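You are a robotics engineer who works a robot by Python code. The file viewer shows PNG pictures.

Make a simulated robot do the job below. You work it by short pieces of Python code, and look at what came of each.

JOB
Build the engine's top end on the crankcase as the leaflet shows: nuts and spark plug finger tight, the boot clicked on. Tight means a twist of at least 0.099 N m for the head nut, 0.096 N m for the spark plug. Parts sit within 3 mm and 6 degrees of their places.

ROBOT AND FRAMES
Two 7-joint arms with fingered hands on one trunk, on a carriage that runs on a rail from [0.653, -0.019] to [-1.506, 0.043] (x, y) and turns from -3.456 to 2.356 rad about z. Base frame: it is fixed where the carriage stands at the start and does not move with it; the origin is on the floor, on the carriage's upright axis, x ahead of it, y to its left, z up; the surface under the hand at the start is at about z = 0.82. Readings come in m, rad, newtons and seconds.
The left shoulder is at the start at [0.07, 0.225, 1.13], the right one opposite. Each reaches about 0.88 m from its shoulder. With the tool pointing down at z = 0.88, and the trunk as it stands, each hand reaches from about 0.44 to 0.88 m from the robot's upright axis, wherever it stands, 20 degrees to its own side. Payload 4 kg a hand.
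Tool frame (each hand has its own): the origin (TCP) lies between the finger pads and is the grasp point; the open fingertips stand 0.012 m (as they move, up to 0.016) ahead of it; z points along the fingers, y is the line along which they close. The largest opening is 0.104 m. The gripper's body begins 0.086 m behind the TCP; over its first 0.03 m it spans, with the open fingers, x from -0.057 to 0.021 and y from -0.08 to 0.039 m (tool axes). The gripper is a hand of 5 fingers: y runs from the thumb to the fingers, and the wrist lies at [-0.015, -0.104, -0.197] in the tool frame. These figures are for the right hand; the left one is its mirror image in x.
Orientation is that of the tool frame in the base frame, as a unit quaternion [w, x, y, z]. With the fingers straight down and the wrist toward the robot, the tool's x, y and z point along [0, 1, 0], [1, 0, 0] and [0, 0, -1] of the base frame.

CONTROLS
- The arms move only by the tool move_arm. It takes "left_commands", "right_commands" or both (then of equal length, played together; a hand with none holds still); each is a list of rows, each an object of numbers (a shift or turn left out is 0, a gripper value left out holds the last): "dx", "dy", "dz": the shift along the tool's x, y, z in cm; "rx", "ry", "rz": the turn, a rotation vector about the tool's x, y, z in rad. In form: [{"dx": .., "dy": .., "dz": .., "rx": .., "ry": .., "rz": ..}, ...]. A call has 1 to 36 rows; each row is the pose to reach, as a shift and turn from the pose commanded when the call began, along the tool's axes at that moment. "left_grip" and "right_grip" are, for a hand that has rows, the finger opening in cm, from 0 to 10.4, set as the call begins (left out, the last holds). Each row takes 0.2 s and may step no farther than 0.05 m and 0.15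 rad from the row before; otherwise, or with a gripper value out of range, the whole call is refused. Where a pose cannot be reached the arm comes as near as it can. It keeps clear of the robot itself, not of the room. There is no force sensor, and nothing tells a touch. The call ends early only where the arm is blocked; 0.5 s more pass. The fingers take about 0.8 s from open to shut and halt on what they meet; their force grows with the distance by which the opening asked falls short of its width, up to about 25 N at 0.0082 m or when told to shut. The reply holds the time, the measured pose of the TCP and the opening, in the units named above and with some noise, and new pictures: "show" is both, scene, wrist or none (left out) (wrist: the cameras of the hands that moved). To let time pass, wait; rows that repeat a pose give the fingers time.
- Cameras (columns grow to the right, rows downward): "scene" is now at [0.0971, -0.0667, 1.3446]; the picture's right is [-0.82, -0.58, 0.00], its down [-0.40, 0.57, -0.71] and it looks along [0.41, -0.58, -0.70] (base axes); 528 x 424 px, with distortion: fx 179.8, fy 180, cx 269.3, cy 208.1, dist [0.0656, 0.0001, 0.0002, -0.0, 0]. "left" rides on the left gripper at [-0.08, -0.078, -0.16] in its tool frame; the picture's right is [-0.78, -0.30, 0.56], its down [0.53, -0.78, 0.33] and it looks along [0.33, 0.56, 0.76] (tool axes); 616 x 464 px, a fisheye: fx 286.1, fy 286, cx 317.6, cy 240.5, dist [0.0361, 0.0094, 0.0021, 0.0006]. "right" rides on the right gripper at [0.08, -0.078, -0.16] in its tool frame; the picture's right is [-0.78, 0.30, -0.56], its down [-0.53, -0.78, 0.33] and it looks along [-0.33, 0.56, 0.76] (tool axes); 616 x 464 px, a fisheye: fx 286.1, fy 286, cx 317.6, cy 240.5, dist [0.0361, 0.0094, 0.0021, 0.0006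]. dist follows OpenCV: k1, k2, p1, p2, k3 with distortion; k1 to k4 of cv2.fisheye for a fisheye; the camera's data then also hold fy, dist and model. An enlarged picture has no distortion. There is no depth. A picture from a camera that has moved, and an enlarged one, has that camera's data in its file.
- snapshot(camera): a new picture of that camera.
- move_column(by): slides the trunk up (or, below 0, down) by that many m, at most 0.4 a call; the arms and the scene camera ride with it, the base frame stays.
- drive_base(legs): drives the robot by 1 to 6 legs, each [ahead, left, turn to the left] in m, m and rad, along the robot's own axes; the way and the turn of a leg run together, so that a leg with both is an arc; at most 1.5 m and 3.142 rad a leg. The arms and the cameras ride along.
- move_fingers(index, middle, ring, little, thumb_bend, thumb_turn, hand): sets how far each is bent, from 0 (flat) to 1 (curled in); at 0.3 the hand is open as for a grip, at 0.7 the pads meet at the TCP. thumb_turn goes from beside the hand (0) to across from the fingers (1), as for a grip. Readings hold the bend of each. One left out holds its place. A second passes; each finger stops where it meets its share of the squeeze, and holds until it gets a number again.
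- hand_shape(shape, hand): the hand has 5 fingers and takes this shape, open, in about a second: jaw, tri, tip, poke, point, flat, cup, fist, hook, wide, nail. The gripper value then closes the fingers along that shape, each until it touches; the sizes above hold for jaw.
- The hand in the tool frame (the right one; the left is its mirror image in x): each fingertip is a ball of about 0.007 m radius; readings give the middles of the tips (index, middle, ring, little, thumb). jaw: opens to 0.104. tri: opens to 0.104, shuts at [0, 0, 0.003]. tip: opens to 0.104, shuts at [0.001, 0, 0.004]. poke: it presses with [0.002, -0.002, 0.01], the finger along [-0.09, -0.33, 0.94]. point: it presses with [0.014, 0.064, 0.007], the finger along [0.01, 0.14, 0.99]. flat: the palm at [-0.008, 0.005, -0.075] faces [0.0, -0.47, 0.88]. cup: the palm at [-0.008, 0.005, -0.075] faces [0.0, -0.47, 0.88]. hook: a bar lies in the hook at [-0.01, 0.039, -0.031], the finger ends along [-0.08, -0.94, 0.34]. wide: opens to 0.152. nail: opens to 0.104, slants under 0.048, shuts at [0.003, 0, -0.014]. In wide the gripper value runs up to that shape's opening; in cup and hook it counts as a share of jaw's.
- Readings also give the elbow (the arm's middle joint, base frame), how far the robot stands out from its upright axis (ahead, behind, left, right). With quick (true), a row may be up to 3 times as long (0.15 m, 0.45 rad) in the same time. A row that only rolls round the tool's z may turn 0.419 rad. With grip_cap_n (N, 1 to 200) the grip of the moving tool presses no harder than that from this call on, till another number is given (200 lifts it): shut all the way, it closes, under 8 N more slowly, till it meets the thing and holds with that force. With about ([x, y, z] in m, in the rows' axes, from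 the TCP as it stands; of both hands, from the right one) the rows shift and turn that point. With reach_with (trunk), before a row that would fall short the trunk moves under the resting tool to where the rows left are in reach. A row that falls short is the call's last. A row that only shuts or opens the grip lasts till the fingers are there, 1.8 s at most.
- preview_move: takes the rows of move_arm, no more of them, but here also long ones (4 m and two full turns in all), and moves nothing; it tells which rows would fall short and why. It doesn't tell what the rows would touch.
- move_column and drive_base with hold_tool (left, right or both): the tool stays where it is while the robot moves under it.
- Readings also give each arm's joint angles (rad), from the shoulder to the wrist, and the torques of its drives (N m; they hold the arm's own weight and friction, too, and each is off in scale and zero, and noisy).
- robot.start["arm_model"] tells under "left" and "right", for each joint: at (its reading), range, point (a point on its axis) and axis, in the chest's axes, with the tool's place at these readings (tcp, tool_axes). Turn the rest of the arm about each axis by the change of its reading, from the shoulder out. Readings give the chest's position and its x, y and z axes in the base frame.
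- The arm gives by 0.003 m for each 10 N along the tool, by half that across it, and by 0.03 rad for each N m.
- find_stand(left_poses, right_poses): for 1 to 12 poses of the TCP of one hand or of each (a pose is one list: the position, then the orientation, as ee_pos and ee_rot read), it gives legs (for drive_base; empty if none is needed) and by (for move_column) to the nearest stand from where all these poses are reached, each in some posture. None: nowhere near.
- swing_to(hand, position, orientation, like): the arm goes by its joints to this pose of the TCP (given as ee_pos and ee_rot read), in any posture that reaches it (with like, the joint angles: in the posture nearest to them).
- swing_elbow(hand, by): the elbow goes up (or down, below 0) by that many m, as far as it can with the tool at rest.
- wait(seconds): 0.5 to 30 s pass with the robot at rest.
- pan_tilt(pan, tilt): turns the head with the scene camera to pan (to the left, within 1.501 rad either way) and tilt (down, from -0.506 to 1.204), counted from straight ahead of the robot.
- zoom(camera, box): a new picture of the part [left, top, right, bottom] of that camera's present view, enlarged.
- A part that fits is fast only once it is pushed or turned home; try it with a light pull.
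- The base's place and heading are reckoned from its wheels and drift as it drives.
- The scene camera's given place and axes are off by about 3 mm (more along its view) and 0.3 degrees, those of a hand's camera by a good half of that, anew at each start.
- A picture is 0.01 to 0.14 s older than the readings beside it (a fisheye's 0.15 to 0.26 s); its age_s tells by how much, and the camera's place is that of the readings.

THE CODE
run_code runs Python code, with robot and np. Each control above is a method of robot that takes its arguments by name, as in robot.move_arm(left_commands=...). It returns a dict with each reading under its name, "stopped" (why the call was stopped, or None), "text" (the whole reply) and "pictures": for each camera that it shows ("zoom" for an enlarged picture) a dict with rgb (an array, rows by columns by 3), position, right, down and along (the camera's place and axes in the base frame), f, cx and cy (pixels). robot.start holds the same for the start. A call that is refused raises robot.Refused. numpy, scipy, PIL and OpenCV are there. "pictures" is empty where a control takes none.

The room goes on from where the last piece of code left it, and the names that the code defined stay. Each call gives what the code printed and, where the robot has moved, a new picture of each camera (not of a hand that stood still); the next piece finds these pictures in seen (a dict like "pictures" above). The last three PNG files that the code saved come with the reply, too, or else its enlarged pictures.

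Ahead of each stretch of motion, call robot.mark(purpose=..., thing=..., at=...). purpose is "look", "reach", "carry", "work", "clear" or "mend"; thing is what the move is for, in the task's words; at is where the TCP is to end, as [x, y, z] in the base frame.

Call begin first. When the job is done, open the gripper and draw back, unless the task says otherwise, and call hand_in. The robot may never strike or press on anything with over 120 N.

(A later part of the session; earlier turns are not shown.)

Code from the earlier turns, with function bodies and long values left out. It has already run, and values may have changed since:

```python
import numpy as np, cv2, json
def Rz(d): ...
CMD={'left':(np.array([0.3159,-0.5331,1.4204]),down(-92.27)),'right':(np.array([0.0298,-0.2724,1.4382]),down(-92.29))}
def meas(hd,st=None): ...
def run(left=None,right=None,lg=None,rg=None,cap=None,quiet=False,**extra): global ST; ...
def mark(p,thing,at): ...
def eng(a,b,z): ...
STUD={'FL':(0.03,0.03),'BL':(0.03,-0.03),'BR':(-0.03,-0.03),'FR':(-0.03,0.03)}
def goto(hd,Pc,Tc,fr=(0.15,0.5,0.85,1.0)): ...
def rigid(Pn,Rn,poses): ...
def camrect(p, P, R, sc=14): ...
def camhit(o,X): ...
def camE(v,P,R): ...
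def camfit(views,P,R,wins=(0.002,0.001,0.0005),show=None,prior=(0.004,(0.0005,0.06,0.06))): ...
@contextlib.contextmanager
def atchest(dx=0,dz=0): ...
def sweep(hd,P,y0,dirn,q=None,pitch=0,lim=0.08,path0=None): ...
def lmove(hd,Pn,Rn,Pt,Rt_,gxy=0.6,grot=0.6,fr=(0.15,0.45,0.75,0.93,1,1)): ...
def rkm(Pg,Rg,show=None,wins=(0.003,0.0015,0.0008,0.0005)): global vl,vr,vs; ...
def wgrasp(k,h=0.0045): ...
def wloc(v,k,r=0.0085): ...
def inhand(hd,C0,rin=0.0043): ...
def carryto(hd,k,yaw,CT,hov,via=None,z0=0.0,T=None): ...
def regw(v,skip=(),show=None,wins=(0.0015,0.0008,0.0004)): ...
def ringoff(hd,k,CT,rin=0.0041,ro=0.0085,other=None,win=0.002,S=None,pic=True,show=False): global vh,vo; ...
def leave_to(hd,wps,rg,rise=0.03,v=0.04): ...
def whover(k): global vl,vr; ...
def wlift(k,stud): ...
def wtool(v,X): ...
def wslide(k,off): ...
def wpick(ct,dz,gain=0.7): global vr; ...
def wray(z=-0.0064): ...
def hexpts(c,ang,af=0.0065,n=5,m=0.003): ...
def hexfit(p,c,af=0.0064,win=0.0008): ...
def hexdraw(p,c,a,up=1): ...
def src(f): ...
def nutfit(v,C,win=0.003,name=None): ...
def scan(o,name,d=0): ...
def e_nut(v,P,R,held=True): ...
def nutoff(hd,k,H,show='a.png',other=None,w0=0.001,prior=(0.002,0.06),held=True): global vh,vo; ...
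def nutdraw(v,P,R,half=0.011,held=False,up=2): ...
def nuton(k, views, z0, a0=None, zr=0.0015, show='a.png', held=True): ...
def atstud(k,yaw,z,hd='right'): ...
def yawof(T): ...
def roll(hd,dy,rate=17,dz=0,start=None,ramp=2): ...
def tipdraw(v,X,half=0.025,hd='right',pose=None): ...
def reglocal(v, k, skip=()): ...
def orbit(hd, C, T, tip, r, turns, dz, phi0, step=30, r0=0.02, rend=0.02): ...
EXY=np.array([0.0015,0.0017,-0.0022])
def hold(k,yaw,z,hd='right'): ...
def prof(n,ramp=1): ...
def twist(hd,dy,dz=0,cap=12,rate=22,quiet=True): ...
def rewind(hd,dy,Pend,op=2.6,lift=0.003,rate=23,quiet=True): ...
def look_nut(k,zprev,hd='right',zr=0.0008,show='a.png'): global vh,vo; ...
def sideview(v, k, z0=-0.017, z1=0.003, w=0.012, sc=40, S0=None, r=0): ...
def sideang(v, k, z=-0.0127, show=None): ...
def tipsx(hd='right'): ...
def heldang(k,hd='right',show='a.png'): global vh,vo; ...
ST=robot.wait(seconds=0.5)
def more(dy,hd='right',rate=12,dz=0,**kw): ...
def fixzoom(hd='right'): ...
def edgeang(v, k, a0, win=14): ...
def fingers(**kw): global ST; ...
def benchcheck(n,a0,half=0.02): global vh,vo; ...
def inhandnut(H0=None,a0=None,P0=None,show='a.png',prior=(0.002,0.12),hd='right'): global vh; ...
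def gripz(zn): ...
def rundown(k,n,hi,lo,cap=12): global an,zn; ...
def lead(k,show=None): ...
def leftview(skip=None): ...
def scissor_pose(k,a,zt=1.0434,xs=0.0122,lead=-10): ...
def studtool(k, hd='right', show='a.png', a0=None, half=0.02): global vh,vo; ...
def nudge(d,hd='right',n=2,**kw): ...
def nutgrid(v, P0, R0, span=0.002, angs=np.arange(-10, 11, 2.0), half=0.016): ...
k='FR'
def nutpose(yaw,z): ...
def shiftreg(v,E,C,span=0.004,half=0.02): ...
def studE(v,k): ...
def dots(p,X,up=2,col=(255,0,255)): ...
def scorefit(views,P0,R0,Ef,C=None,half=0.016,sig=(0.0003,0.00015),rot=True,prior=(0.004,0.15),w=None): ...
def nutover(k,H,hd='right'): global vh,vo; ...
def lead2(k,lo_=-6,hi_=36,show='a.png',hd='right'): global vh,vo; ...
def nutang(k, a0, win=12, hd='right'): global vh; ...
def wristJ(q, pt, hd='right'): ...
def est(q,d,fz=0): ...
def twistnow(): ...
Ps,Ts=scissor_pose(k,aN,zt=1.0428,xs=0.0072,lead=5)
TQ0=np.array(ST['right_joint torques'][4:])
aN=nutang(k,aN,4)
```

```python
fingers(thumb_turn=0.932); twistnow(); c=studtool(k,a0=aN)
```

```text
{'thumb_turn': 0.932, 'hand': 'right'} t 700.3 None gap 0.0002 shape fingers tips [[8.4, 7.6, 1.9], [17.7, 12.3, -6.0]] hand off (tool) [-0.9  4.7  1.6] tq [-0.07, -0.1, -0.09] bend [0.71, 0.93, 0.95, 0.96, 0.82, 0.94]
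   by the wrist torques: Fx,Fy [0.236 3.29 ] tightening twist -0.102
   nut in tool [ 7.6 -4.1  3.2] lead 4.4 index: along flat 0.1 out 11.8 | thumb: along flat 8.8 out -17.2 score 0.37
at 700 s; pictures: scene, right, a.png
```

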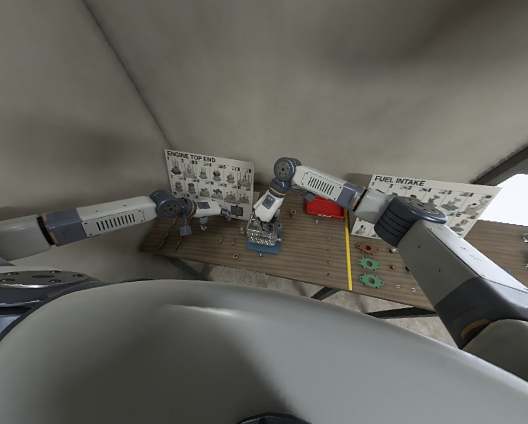

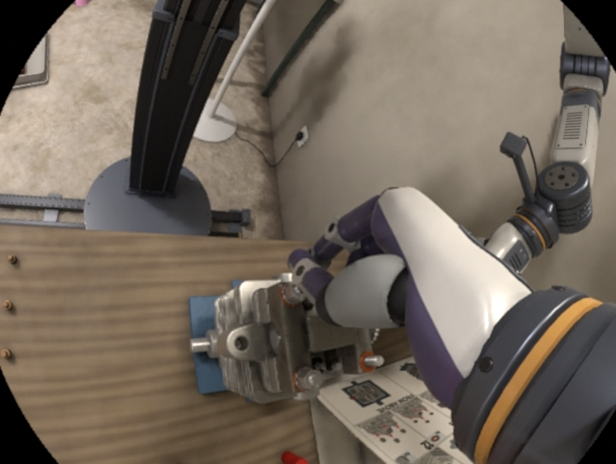

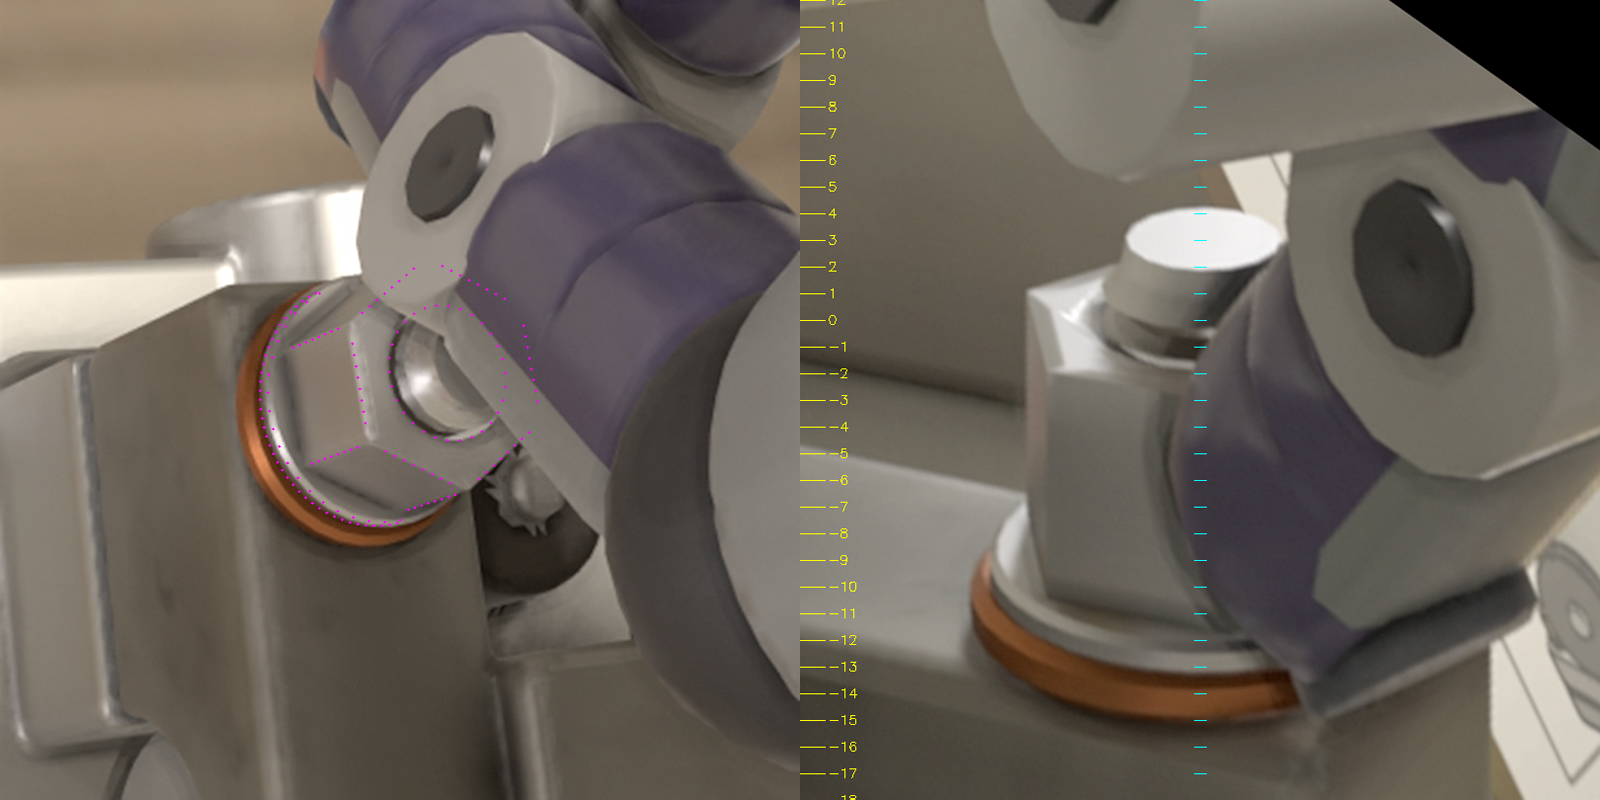

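```python
mark('mend','head nut',CMD['right'][0]+EXY)
fingers(index=0.6,thumb_bend=0.58,thumb_turn=0.86)
aN=nutang(k,60)
XS=0.0093; Ps,Ts=scissor_pose(k,aN,zt=1.0428,xs=XS,lead=-4)
run(right=goto('right',Ps,Ts,fr=(0.3,0.75,1.0)),cap=15,quiet=True)
fingers(index=0.62,thumb_bend=0.62,thumb_turn=0.915); print(ST['right_ee_pos']); TQ0=np.array(ST['right_joint torques'][4:])
aN=nutang(k,aN,4); c=studtool(k,a0=aN)
```

```text
{'index': 0.6, 'thumb_bend': 0.58, 'thumb_turn': 0.86, 'hand': 'right'} t 701.6 None gap 0.0344 shape fingers tips [[5.6, 20.3, 3.5], [18.3, -26.7, 2.8]] hand off (tool) [-1.   2.2  1.7] tq [0.61, 0.0, 0.05] bend [0.6, 0.93, 0.95, 0.96, 0.58, 0.9]
   nut angle 61.0 score 0.455
{'index': 0.62, 'thumb_bend': 0.62, 'thumb_turn': 0.915, 'hand': 'right'} t 703.5 None gap 0.0237 shape fingers tips [[5.8, 17.2, 4.0], [12.7, -21.9, 2.5]] hand off (tool) [-0.4  0.9  3.3] tq [0.83, 0.32, -0.1] bend [0.62, 0.93, 0.95, 0.96, 0.61, 0.94]
[0.4635, -0.4376, 1.0417]
   nut angle 61.1 score 0.453
   nut in tool [9.2 0.3 1.3] lead -4.0 index: along flat 2.3 out 17.1 | thumb: along flat 1.9 out 22.4 score 0.43
at 704 s; pictures: scene, right, a.png
```

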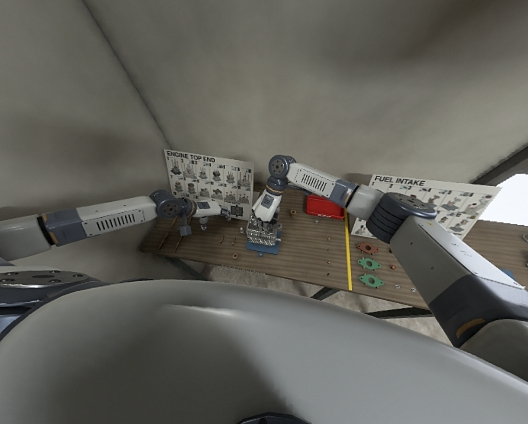

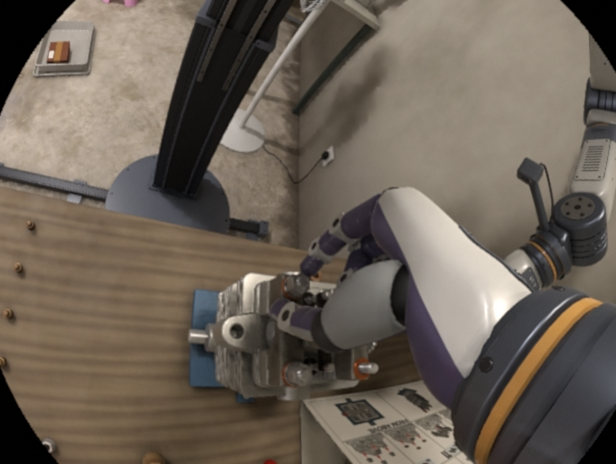

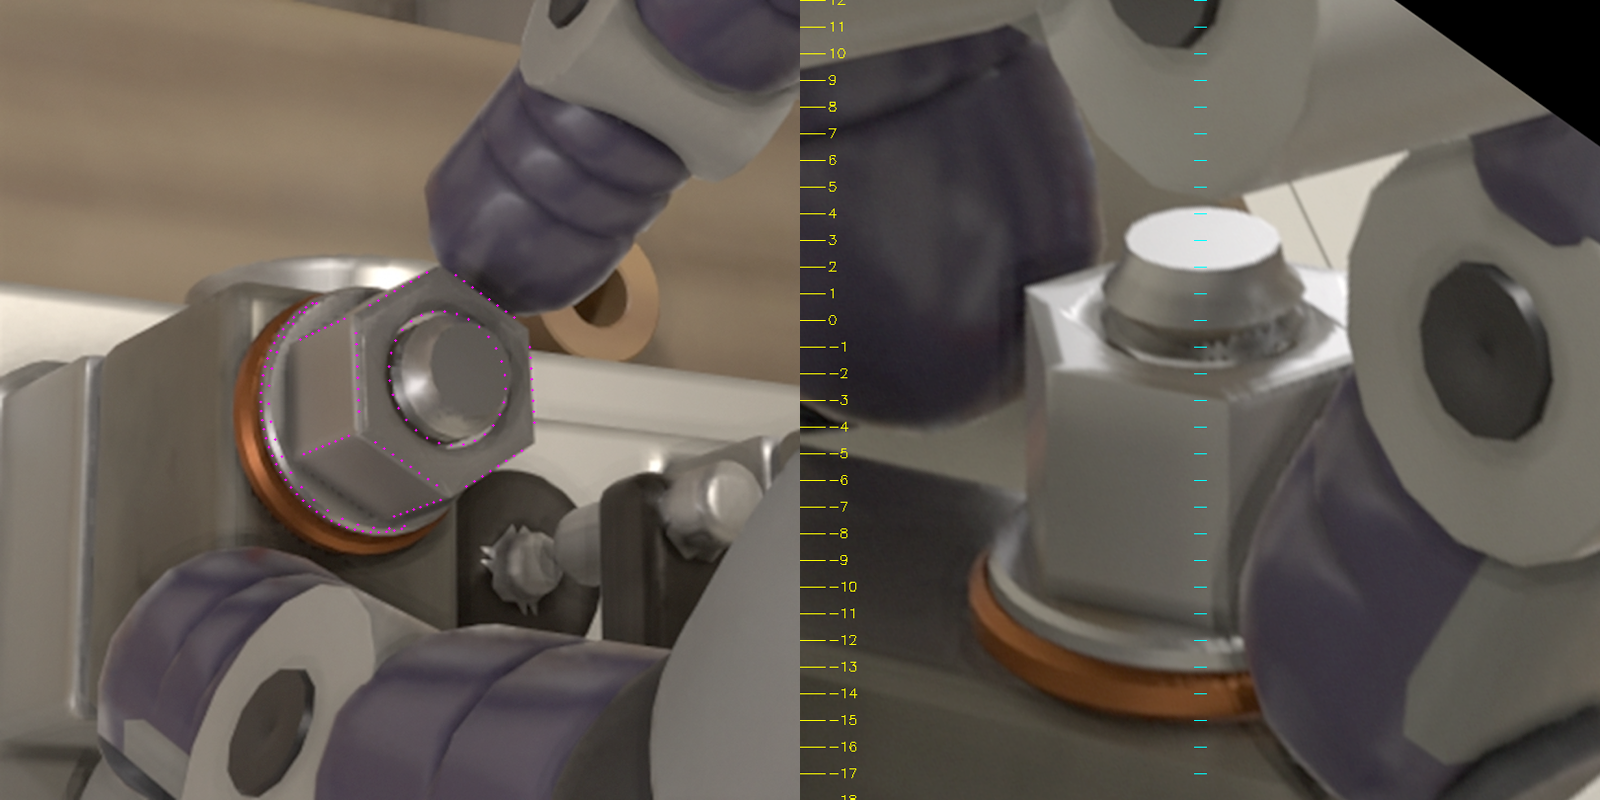

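```python
mark('work','head nut',CMD['right'][0]+EXY)
fingers(index=0.78,thumb_bend=0.78,thumb_turn=0.922); print(ST['right_ee_pos']); twistnow(); c=studtool(k,a0=aN)
```

```text
{'index': 0.78, 'thumb_bend': 0.78, 'thumb_turn': 0.922, 'hand': 'right'} t 704.8 None gap 0.006 shape fingers tips [[6.1, 10.5, 2.8], [11.0, -9.8, 1.9]] hand off (tool) [-1.9 -0.7  3.4] tq [0.95, -0.09, 0.16] bend [0.69, 0.93, 0.95, 0.96, 0.67, 0.96]
[0.4642, -0.4397, 1.0416]
   by the wrist torques: Fx,Fy [-2.361 -0.762] tightening twist 0.203
   nut in tool [9.9 1.5 2.5] lead -4.1 index: along flat 3.2 out 9.3 | thumb: along flat 0.3 out 11.3 score 0.34
at 705 s; pictures: scene, right, a.png
```

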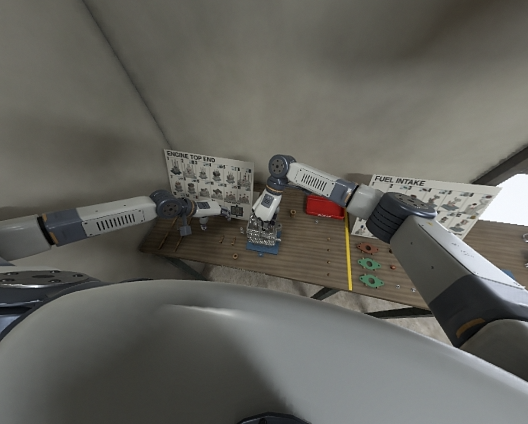

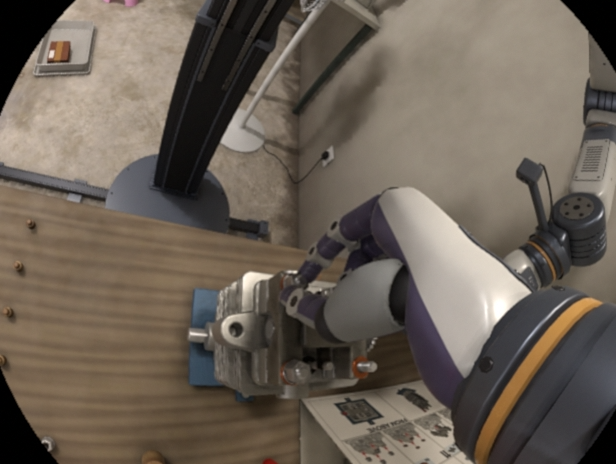

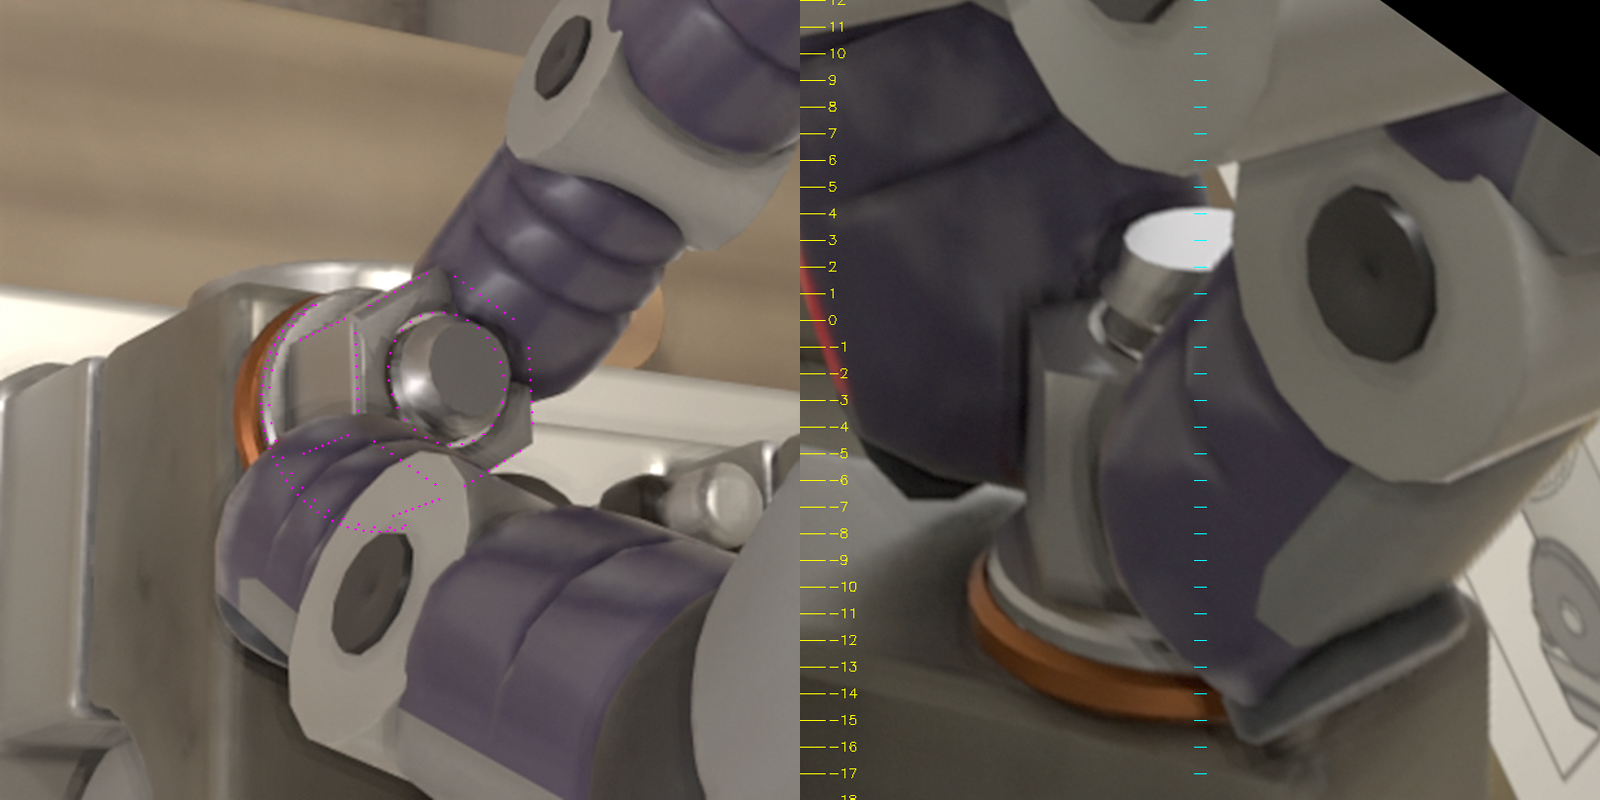

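```python
def rollabout(C,dy,rate=7,hd='right',dz=0):
    P,T=CMD[hd]; C=np.r_[C[:2]-EXY[:2],P[2]]; n=max(1,int(np.ceil(abs(dy)/rate)))
    ok=run(**{hd:[(C+Rz(dy*(i+1)/n)@(P-C)+[0,0,dz*(i+1)/n],Rz(dy*(i+1)/n)@T) for i in range(n)]},quiet=True)
    Pm,Tm=meas(hd); print('yaw',round(yawof(CMD[hd][1]),1),'t',ST['t'],'gap',ST[hd+'_finger_gap'],'tips',tipsx(hd),'hand off (tool)',np.round(Tm.T@(Pm-CMD[hd][0])*1000,1),'tq',ST[hd+'_joint torques'][4:],'bend',ST[hd+'_bend']); return ok
TQ0=np.array([0.62,-0.05,0.07])
rollabout(eng(*STUD[k],0),-14); twistnow(); c=studtool(k,a0=aN)
```

```text
yaw 51.0 t 705.7 gap 0.0047 tips [[6.0, 11.1, 2.2], [10.1, -8.3, 2.2]] hand off (tool) [-4.7 -0.4  2.9] tq [1.32, -0.52, 0.4] bend [0.7, 0.93, 0.95, 0.96, 0.67, 0.96]
   by the wrist torques: Fx,Fy [-3.15  -2.983] tightening twist 0.205
   nut in tool [10.3  2.5  4.3] lead 9.9 index: along flat 5.7 out 7.7 | thumb: along flat 1.6 out 10.7 score 0.34
at 706 s; pictures: scene, right, a.png
```

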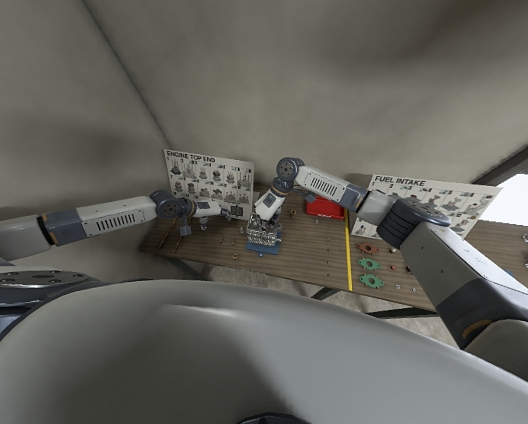

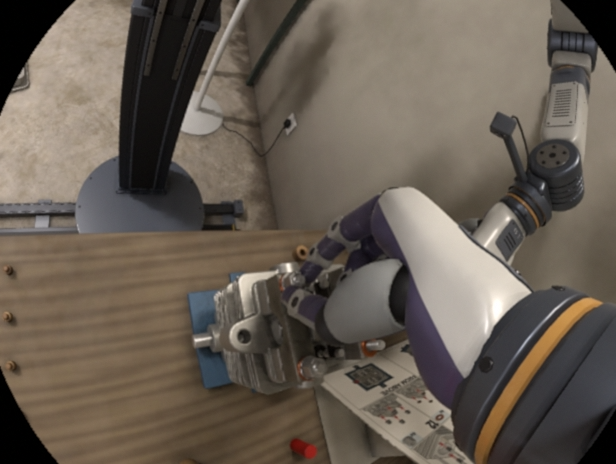

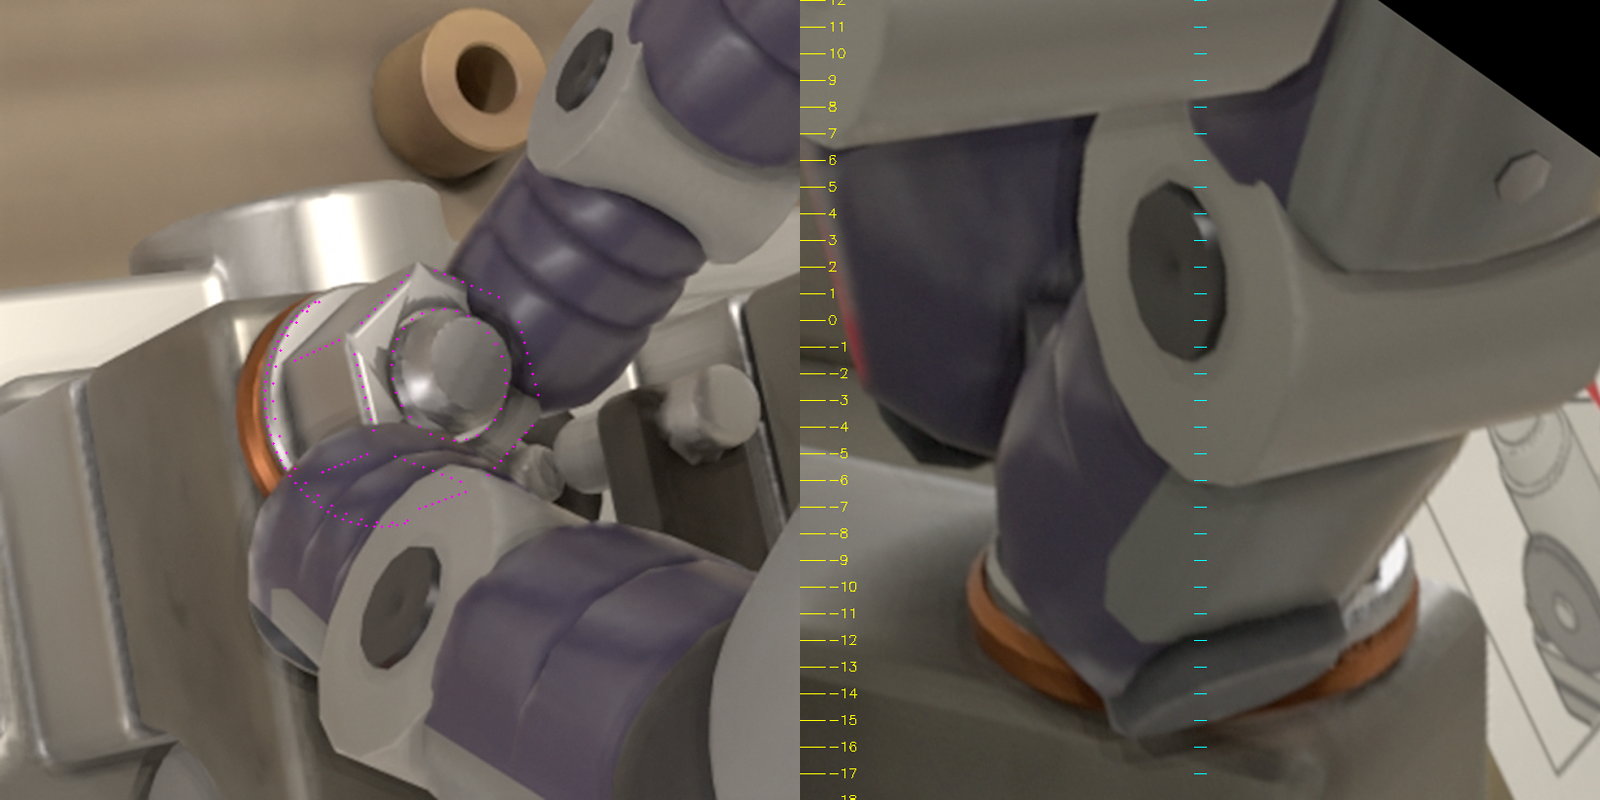

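```python
mark('mend','head nut',CMD['right'][0]+EXY)
fingers(index=0.62,thumb_bend=0.62,thumb_turn=0.948)
aN=nutang(k,61,6)
Ps,Ts=scissor_pose(k,aN,zt=1.0430,xs=0.0074,lead=3)
run(right=goto('right',Ps,Ts,fr=(0.3,0.75,1.0)),cap=20,quiet=True); print(ST['t'],ST['right_ee_pos'],tipsx(),ST['right_joint torques'][4:])
aN=nutang(k,aN,4); c=studtool(k,a0=aN)
```

```text
{'index': 0.62, 'thumb_bend': 0.62, 'thumb_turn': 0.948, 'hand': 'right'} t 707.0 None gap 0.0218 shape fingers tips [[6.0, 17.4, 3.5], [7.3, -19.4, 2.4]] hand off (tool) [-1.2  2.3  2.7] tq [0.61, 0.06, 0.08] bend [0.62, 0.93, 0.95, 0.96, 0.62, 0.97]
   nut angle 59.7 score 0.427
708.0 [0.462, -0.4371, 1.0424] [[6.0, 17.4, 3.5], [7.8, -18.8, 2.9]] [0.61, -0.1, 0.02]
   nut angle 61.3 score 0.431
   nut in tool [7.2 0.5 4.1] lead 4.6 index: along flat 2.5 out 16.7 | thumb: along flat 2.2 out 19.2 score 0.42
at 708 s; pictures: scene, right, a.png
```

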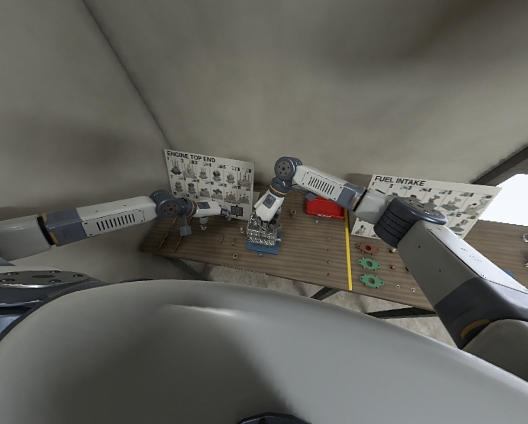

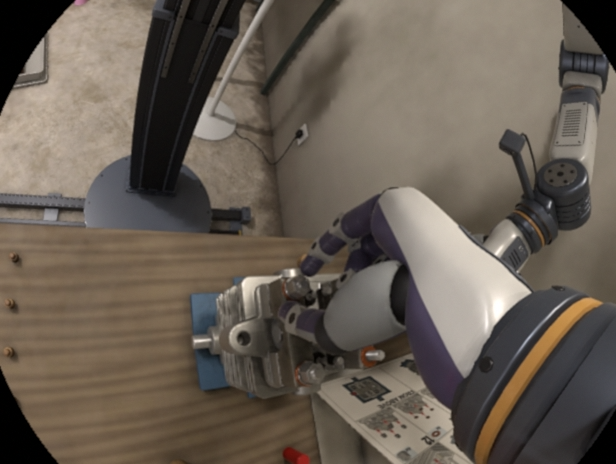

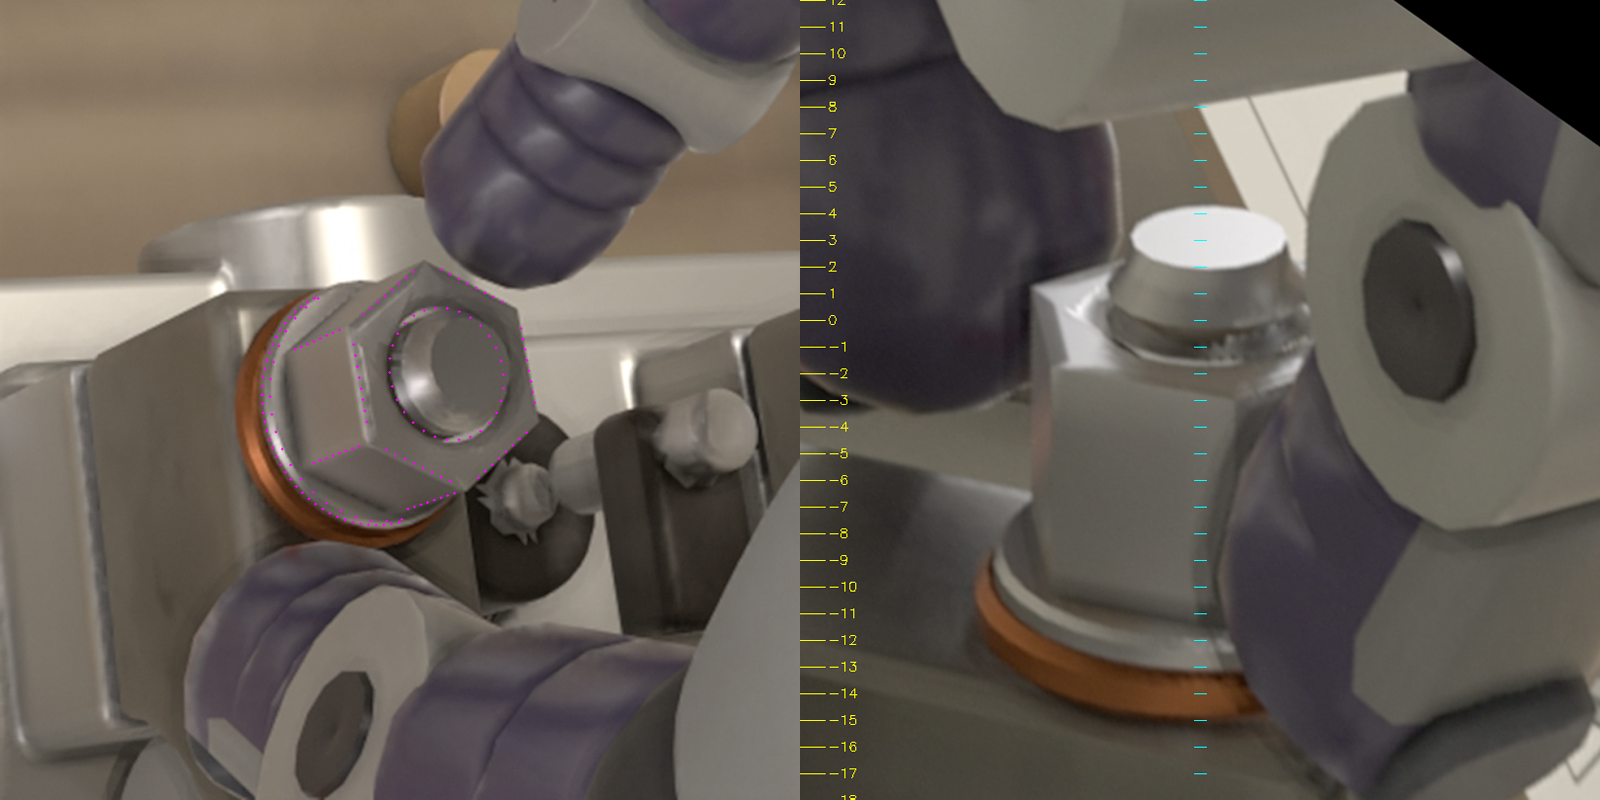

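```python
mark('work','head nut',CMD['right'][0]+EXY)
fingers(index=0.78,thumb_bend=0.78); c=studtool(k,a0=aN,show='b.png')
fingers(thumb_turn=0.78); c=studtool(k,a0=aN,show='c.png')
mark('clear','head nut',CMD['right'][0]+EXY)
fingers(index=0.58,thumb_bend=0.56,thumb_turn=0.84); a2=nutang(k,aN-6,14); c=studtool(k,a0=a2)
```

```text
{'index': 0.78, 'thumb_bend': 0.78, 'hand': 'right'} t 708.9 None gap 0.0075 shape fingers tips [[8.4, 13.6, 3.2], [7.2, -7.5, 1.7]] hand off (tool) [-1.6 -1.1  3.8] tq [1.37, -0.39, 0.25] bend [0.65, 0.93, 0.95, 0.96, 0.68, 0.98]
   nut in tool [7.4 2.1 3. ] lead 4.6 index: along flat -0.1 out 11.5 | thumb: along flat 0.6 out 9.6 score 0.32
{'thumb_turn': 0.78, 'hand': 'right'} t 709.8 None gap 0.0075 shape fingers tips [[8.4, 13.6, 3.2], [7.6, -8.1, 1.3]] hand off (tool) [-1.8 -1.2  2.8] tq [1.37, -0.54, 0.35] bend [0.66, 0.93, 0.95, 0.96, 0.68, 0.98]
   nut in tool [8.  3.4 4.4] lead 4.5 index: along flat 0.4 out 10.2 | thumb: along flat 0.5 out 11.5 score 0.31
{'index': 0.58, 'thumb_bend': 0.56, 'thumb_turn': 0.84, 'hand': 'right'} t 710.7 None gap 0.0405 shape fingers tips [[6.6, 23.7, 4.0], [23.6, -29.2, 2.7]] hand off (tool) [-0.8  1.1  3.4] tq [0.64, -0.07, 0.06] bend [0.57, 0.93, 0.95, 0.96, 0.56, 0.87]
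   nut angle 61.0 score 0.448
   nut in tool [ 7.  -0.9  2.9] lead 4.2 index: along flat 2.2 out 24.5 | thumb: along flat 18.7 out 27.0 score 0.43
at 711 s; pictures: scene, right, b.png, c.png, a.png
```

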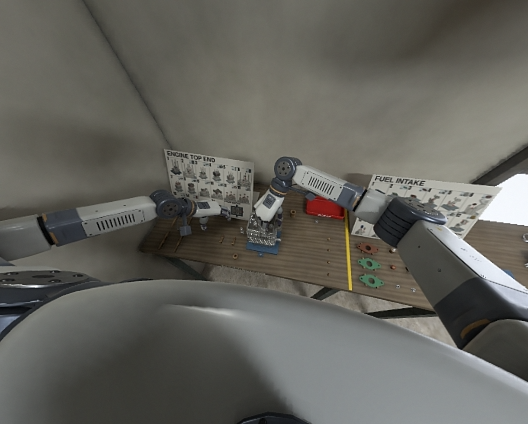

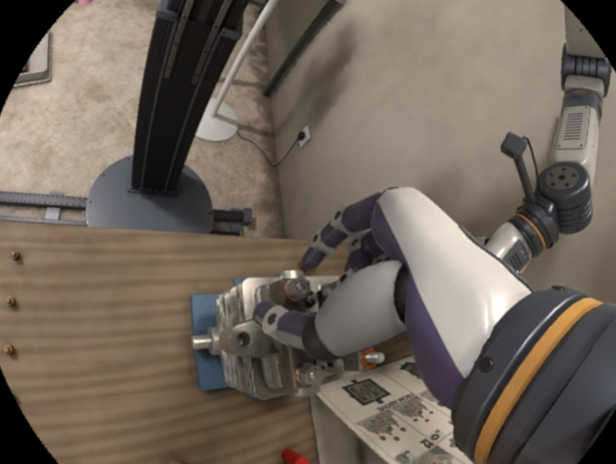

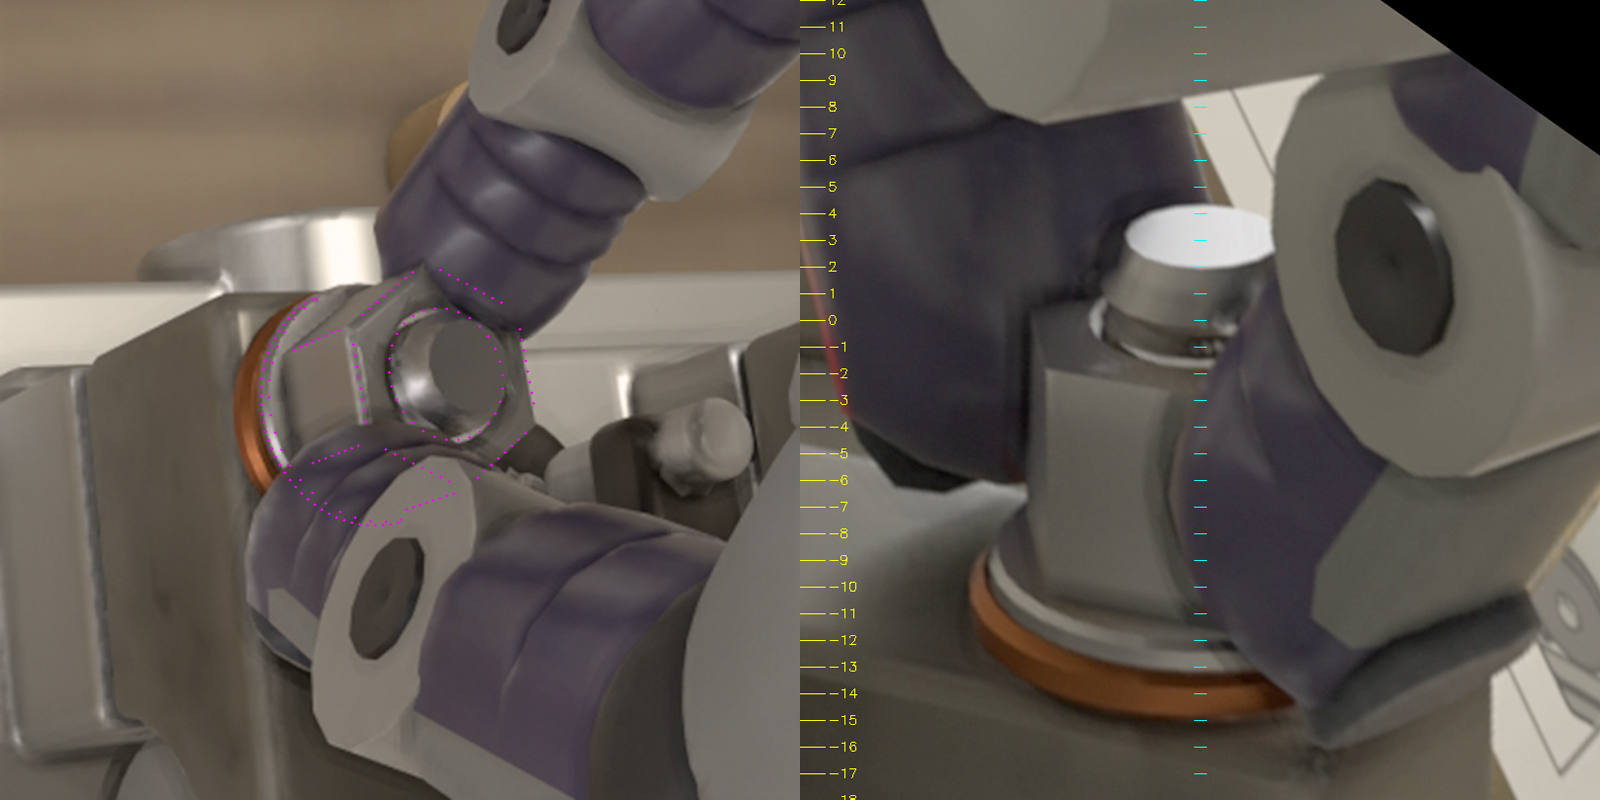

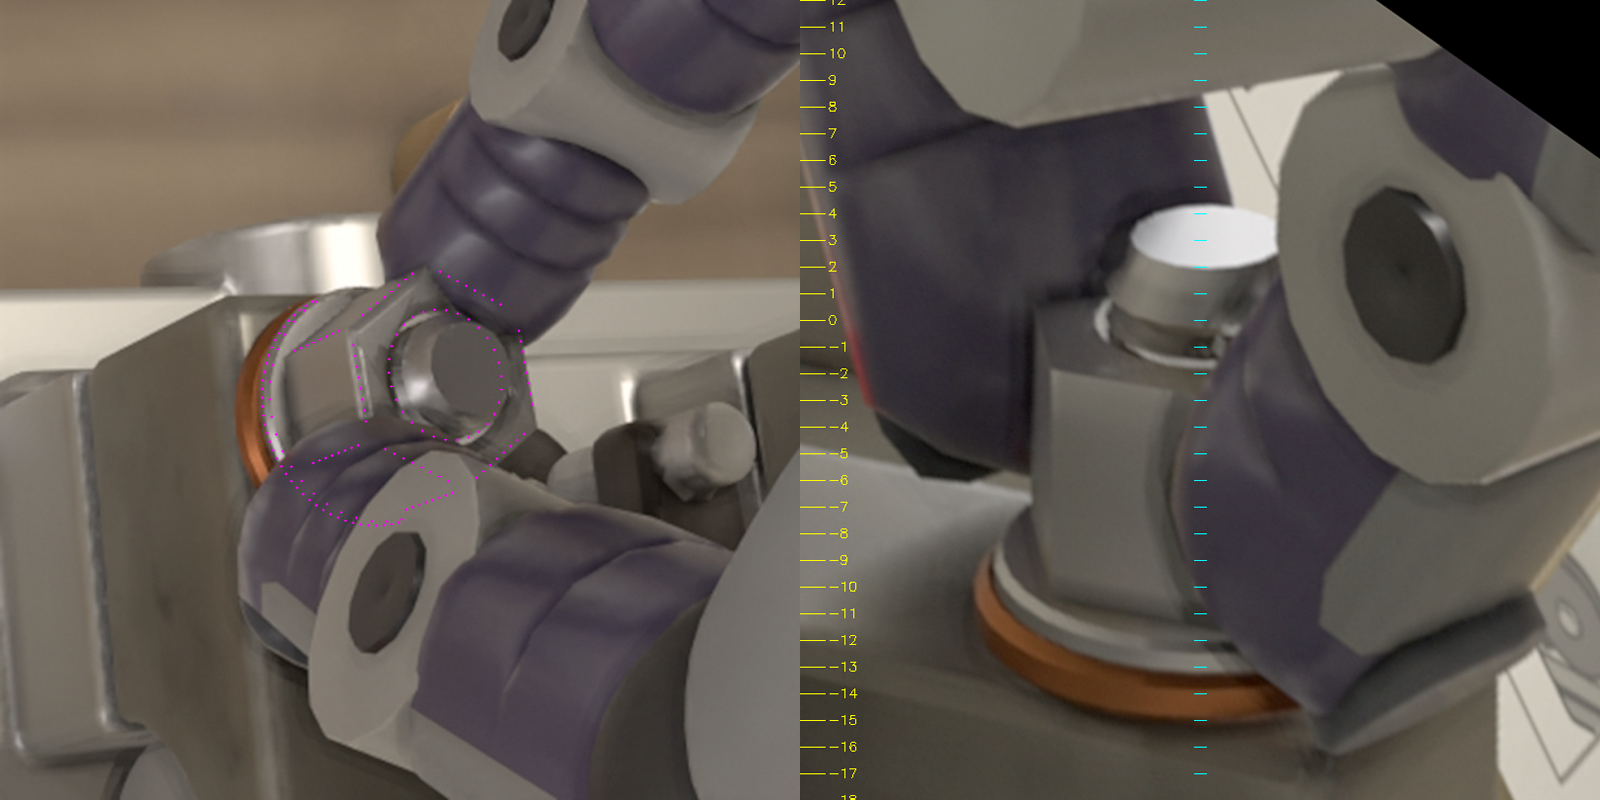

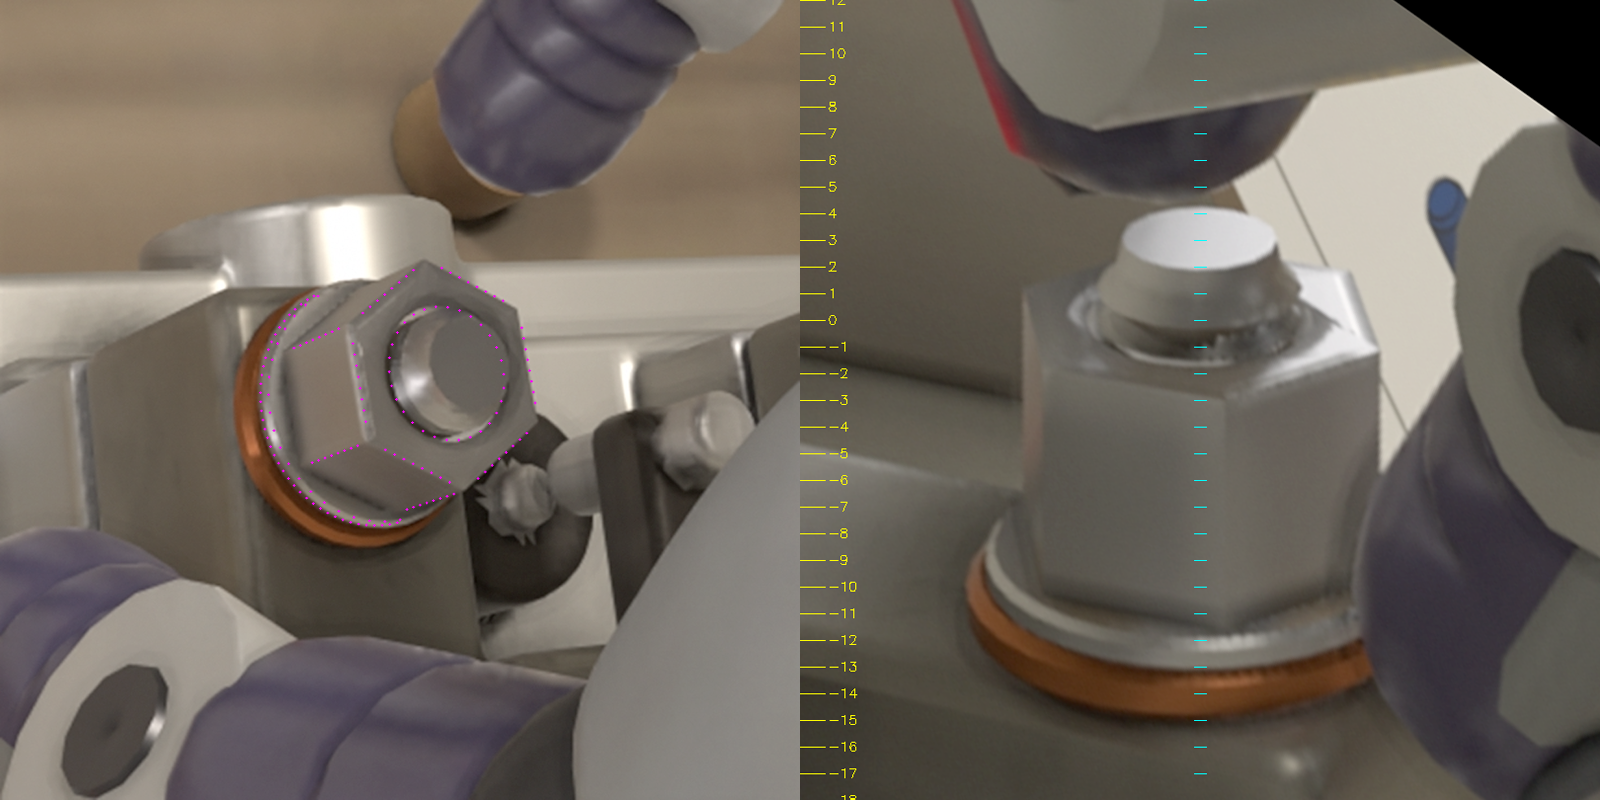

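```python
mark('work','head nut',CMD['right'][0]+EXY)
aN=61.; Ps,Ts=scissor_pose(k,aN,zt=1.0430,xs=0.0088,lead=1)
run(right=goto('right',Ps,Ts,fr=(0.4,1.0)),cap=16,quiet=True)
fingers(index=0.62,thumb_bend=0.62,thumb_turn=0.925); c=studtool(k,a0=aN); TQ0=np.array(ST['right_joint torques'][4:])
if 0.0077<c[0]<0.0093:
    fingers(index=0.78,thumb_bend=0.78); c=studtool(k,a0=aN)
```

```text
{'index': 0.62, 'thumb_bend': 0.62, 'thumb_turn': 0.925, 'hand': 'right'} t 712.3 None gap 0.0224 shape fingers tips [[5.7, 17.8, 3.3], [10.3, -19.0, 3.7]] hand off (tool) [-0.3  1.2  2.3] tq [0.6, -0.08, 0.08] bend [0.62, 0.93, 0.95, 0.96, 0.61, 0.96]
   nut in tool [8.2 0.3 3.4] lead 0.9 index: along flat 2.7 out 17.5 | thumb: along flat 2.4 out 19.2 score 0.43
{'index': 0.78, 'thumb_bend': 0.78, 'hand': 'right'} t 713.3 None gap 0.0077 shape fingers tips [[7.0, 14.7, 3.0], [10.8, -8.3, 2.5]] hand off (tool) [-1.8 -1.7  3.8] tq [1.21, -0.32, 0.19] bend [0.66, 0.93, 0.95, 0.96, 0.67, 0.97]
   nut in tool [8.4 2.2 3.2] lead 1.0 index: along flat 1.6 out 12.4 | thumb: along flat 2.6 out 10.5 score 0.3
at 713 s; pictures: scene, right, a.png
```

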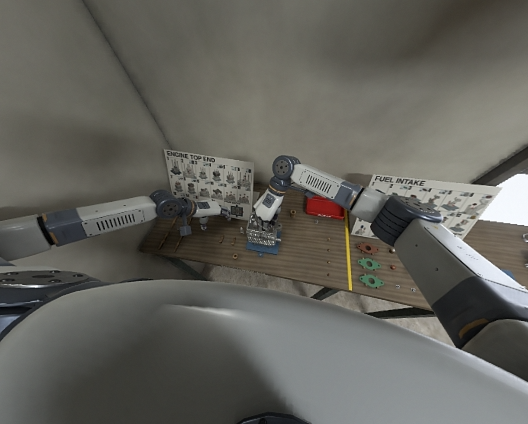

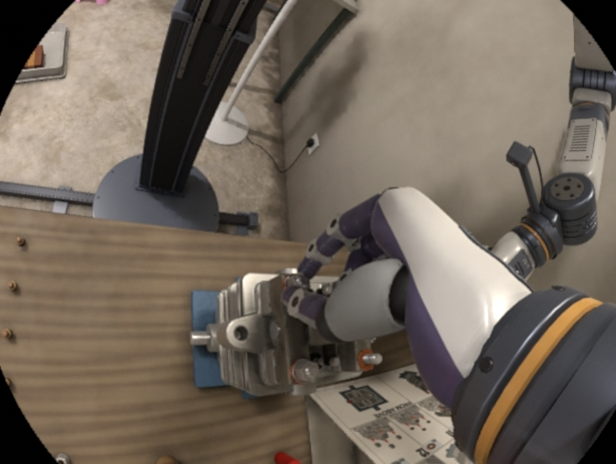

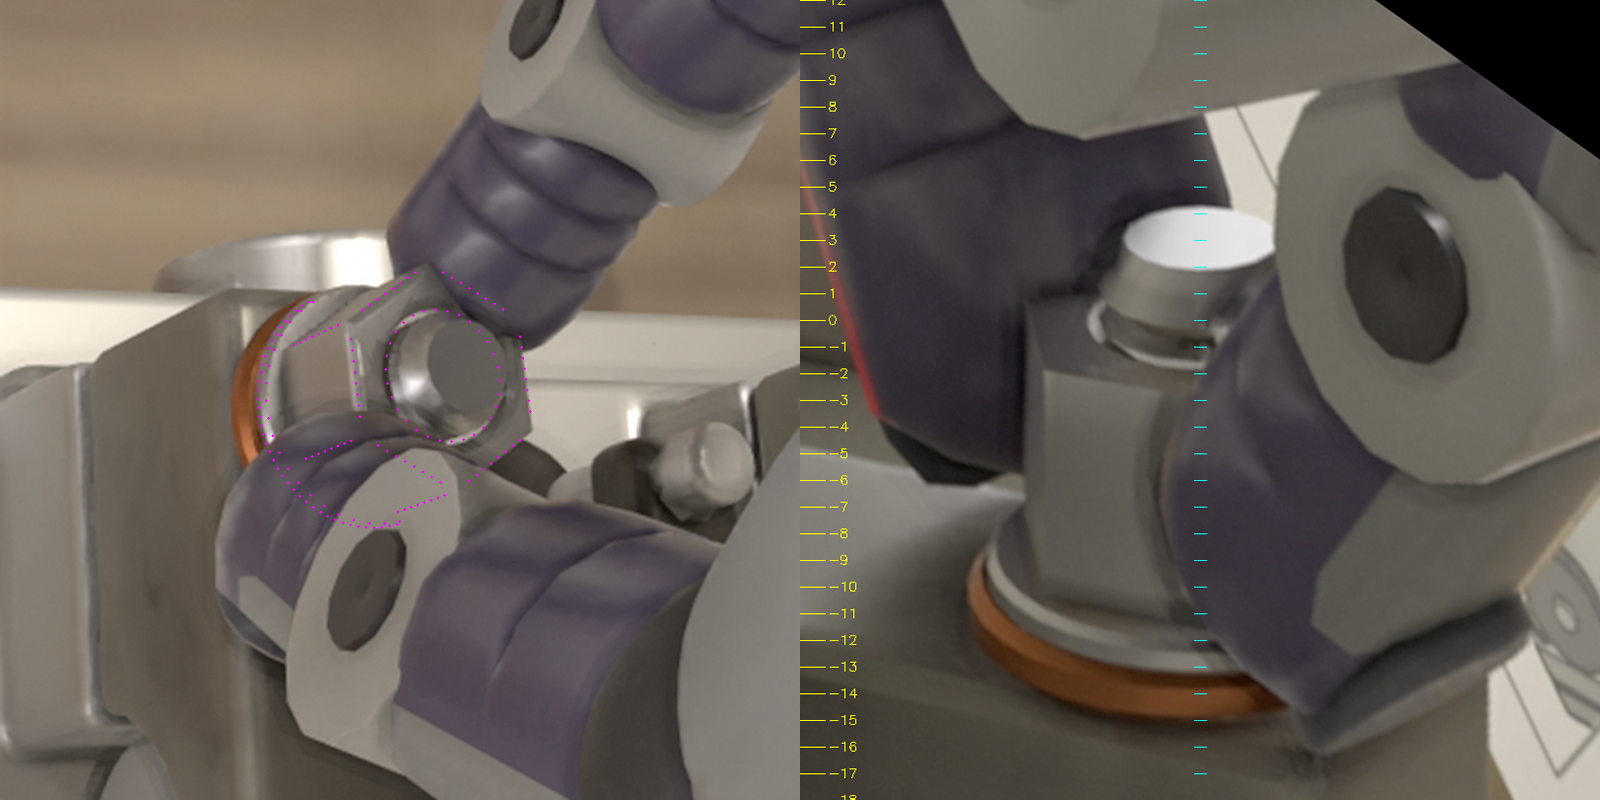

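```python
fingers(thumb_turn=0.80); twistnow(); c=studtool(k,a0=aN)
```

```text
{'thumb_turn': 0.8, 'hand': 'right'} t 714.2 None gap 0.0077 shape fingers tips [[8.2, 14.4, 2.9], [9.8, -8.9, 1.2]] hand off (tool) [-1.9 -1.7  3.8] tq [1.2, -0.34, 0.24] bend [0.66, 0.93, 0.95, 0.96, 0.68, 0.97]
   by the wrist torques: Fx,Fy [-1.46  -2.973] tightening twist 0.067
   nut in tool [8.6 2.7 3.2] lead 0.9 index: along flat 0.5 out 11.7 | thumb: along flat 1.4 out 11.6 score 0.3
at 714 s; pictures: scene, a.png
```

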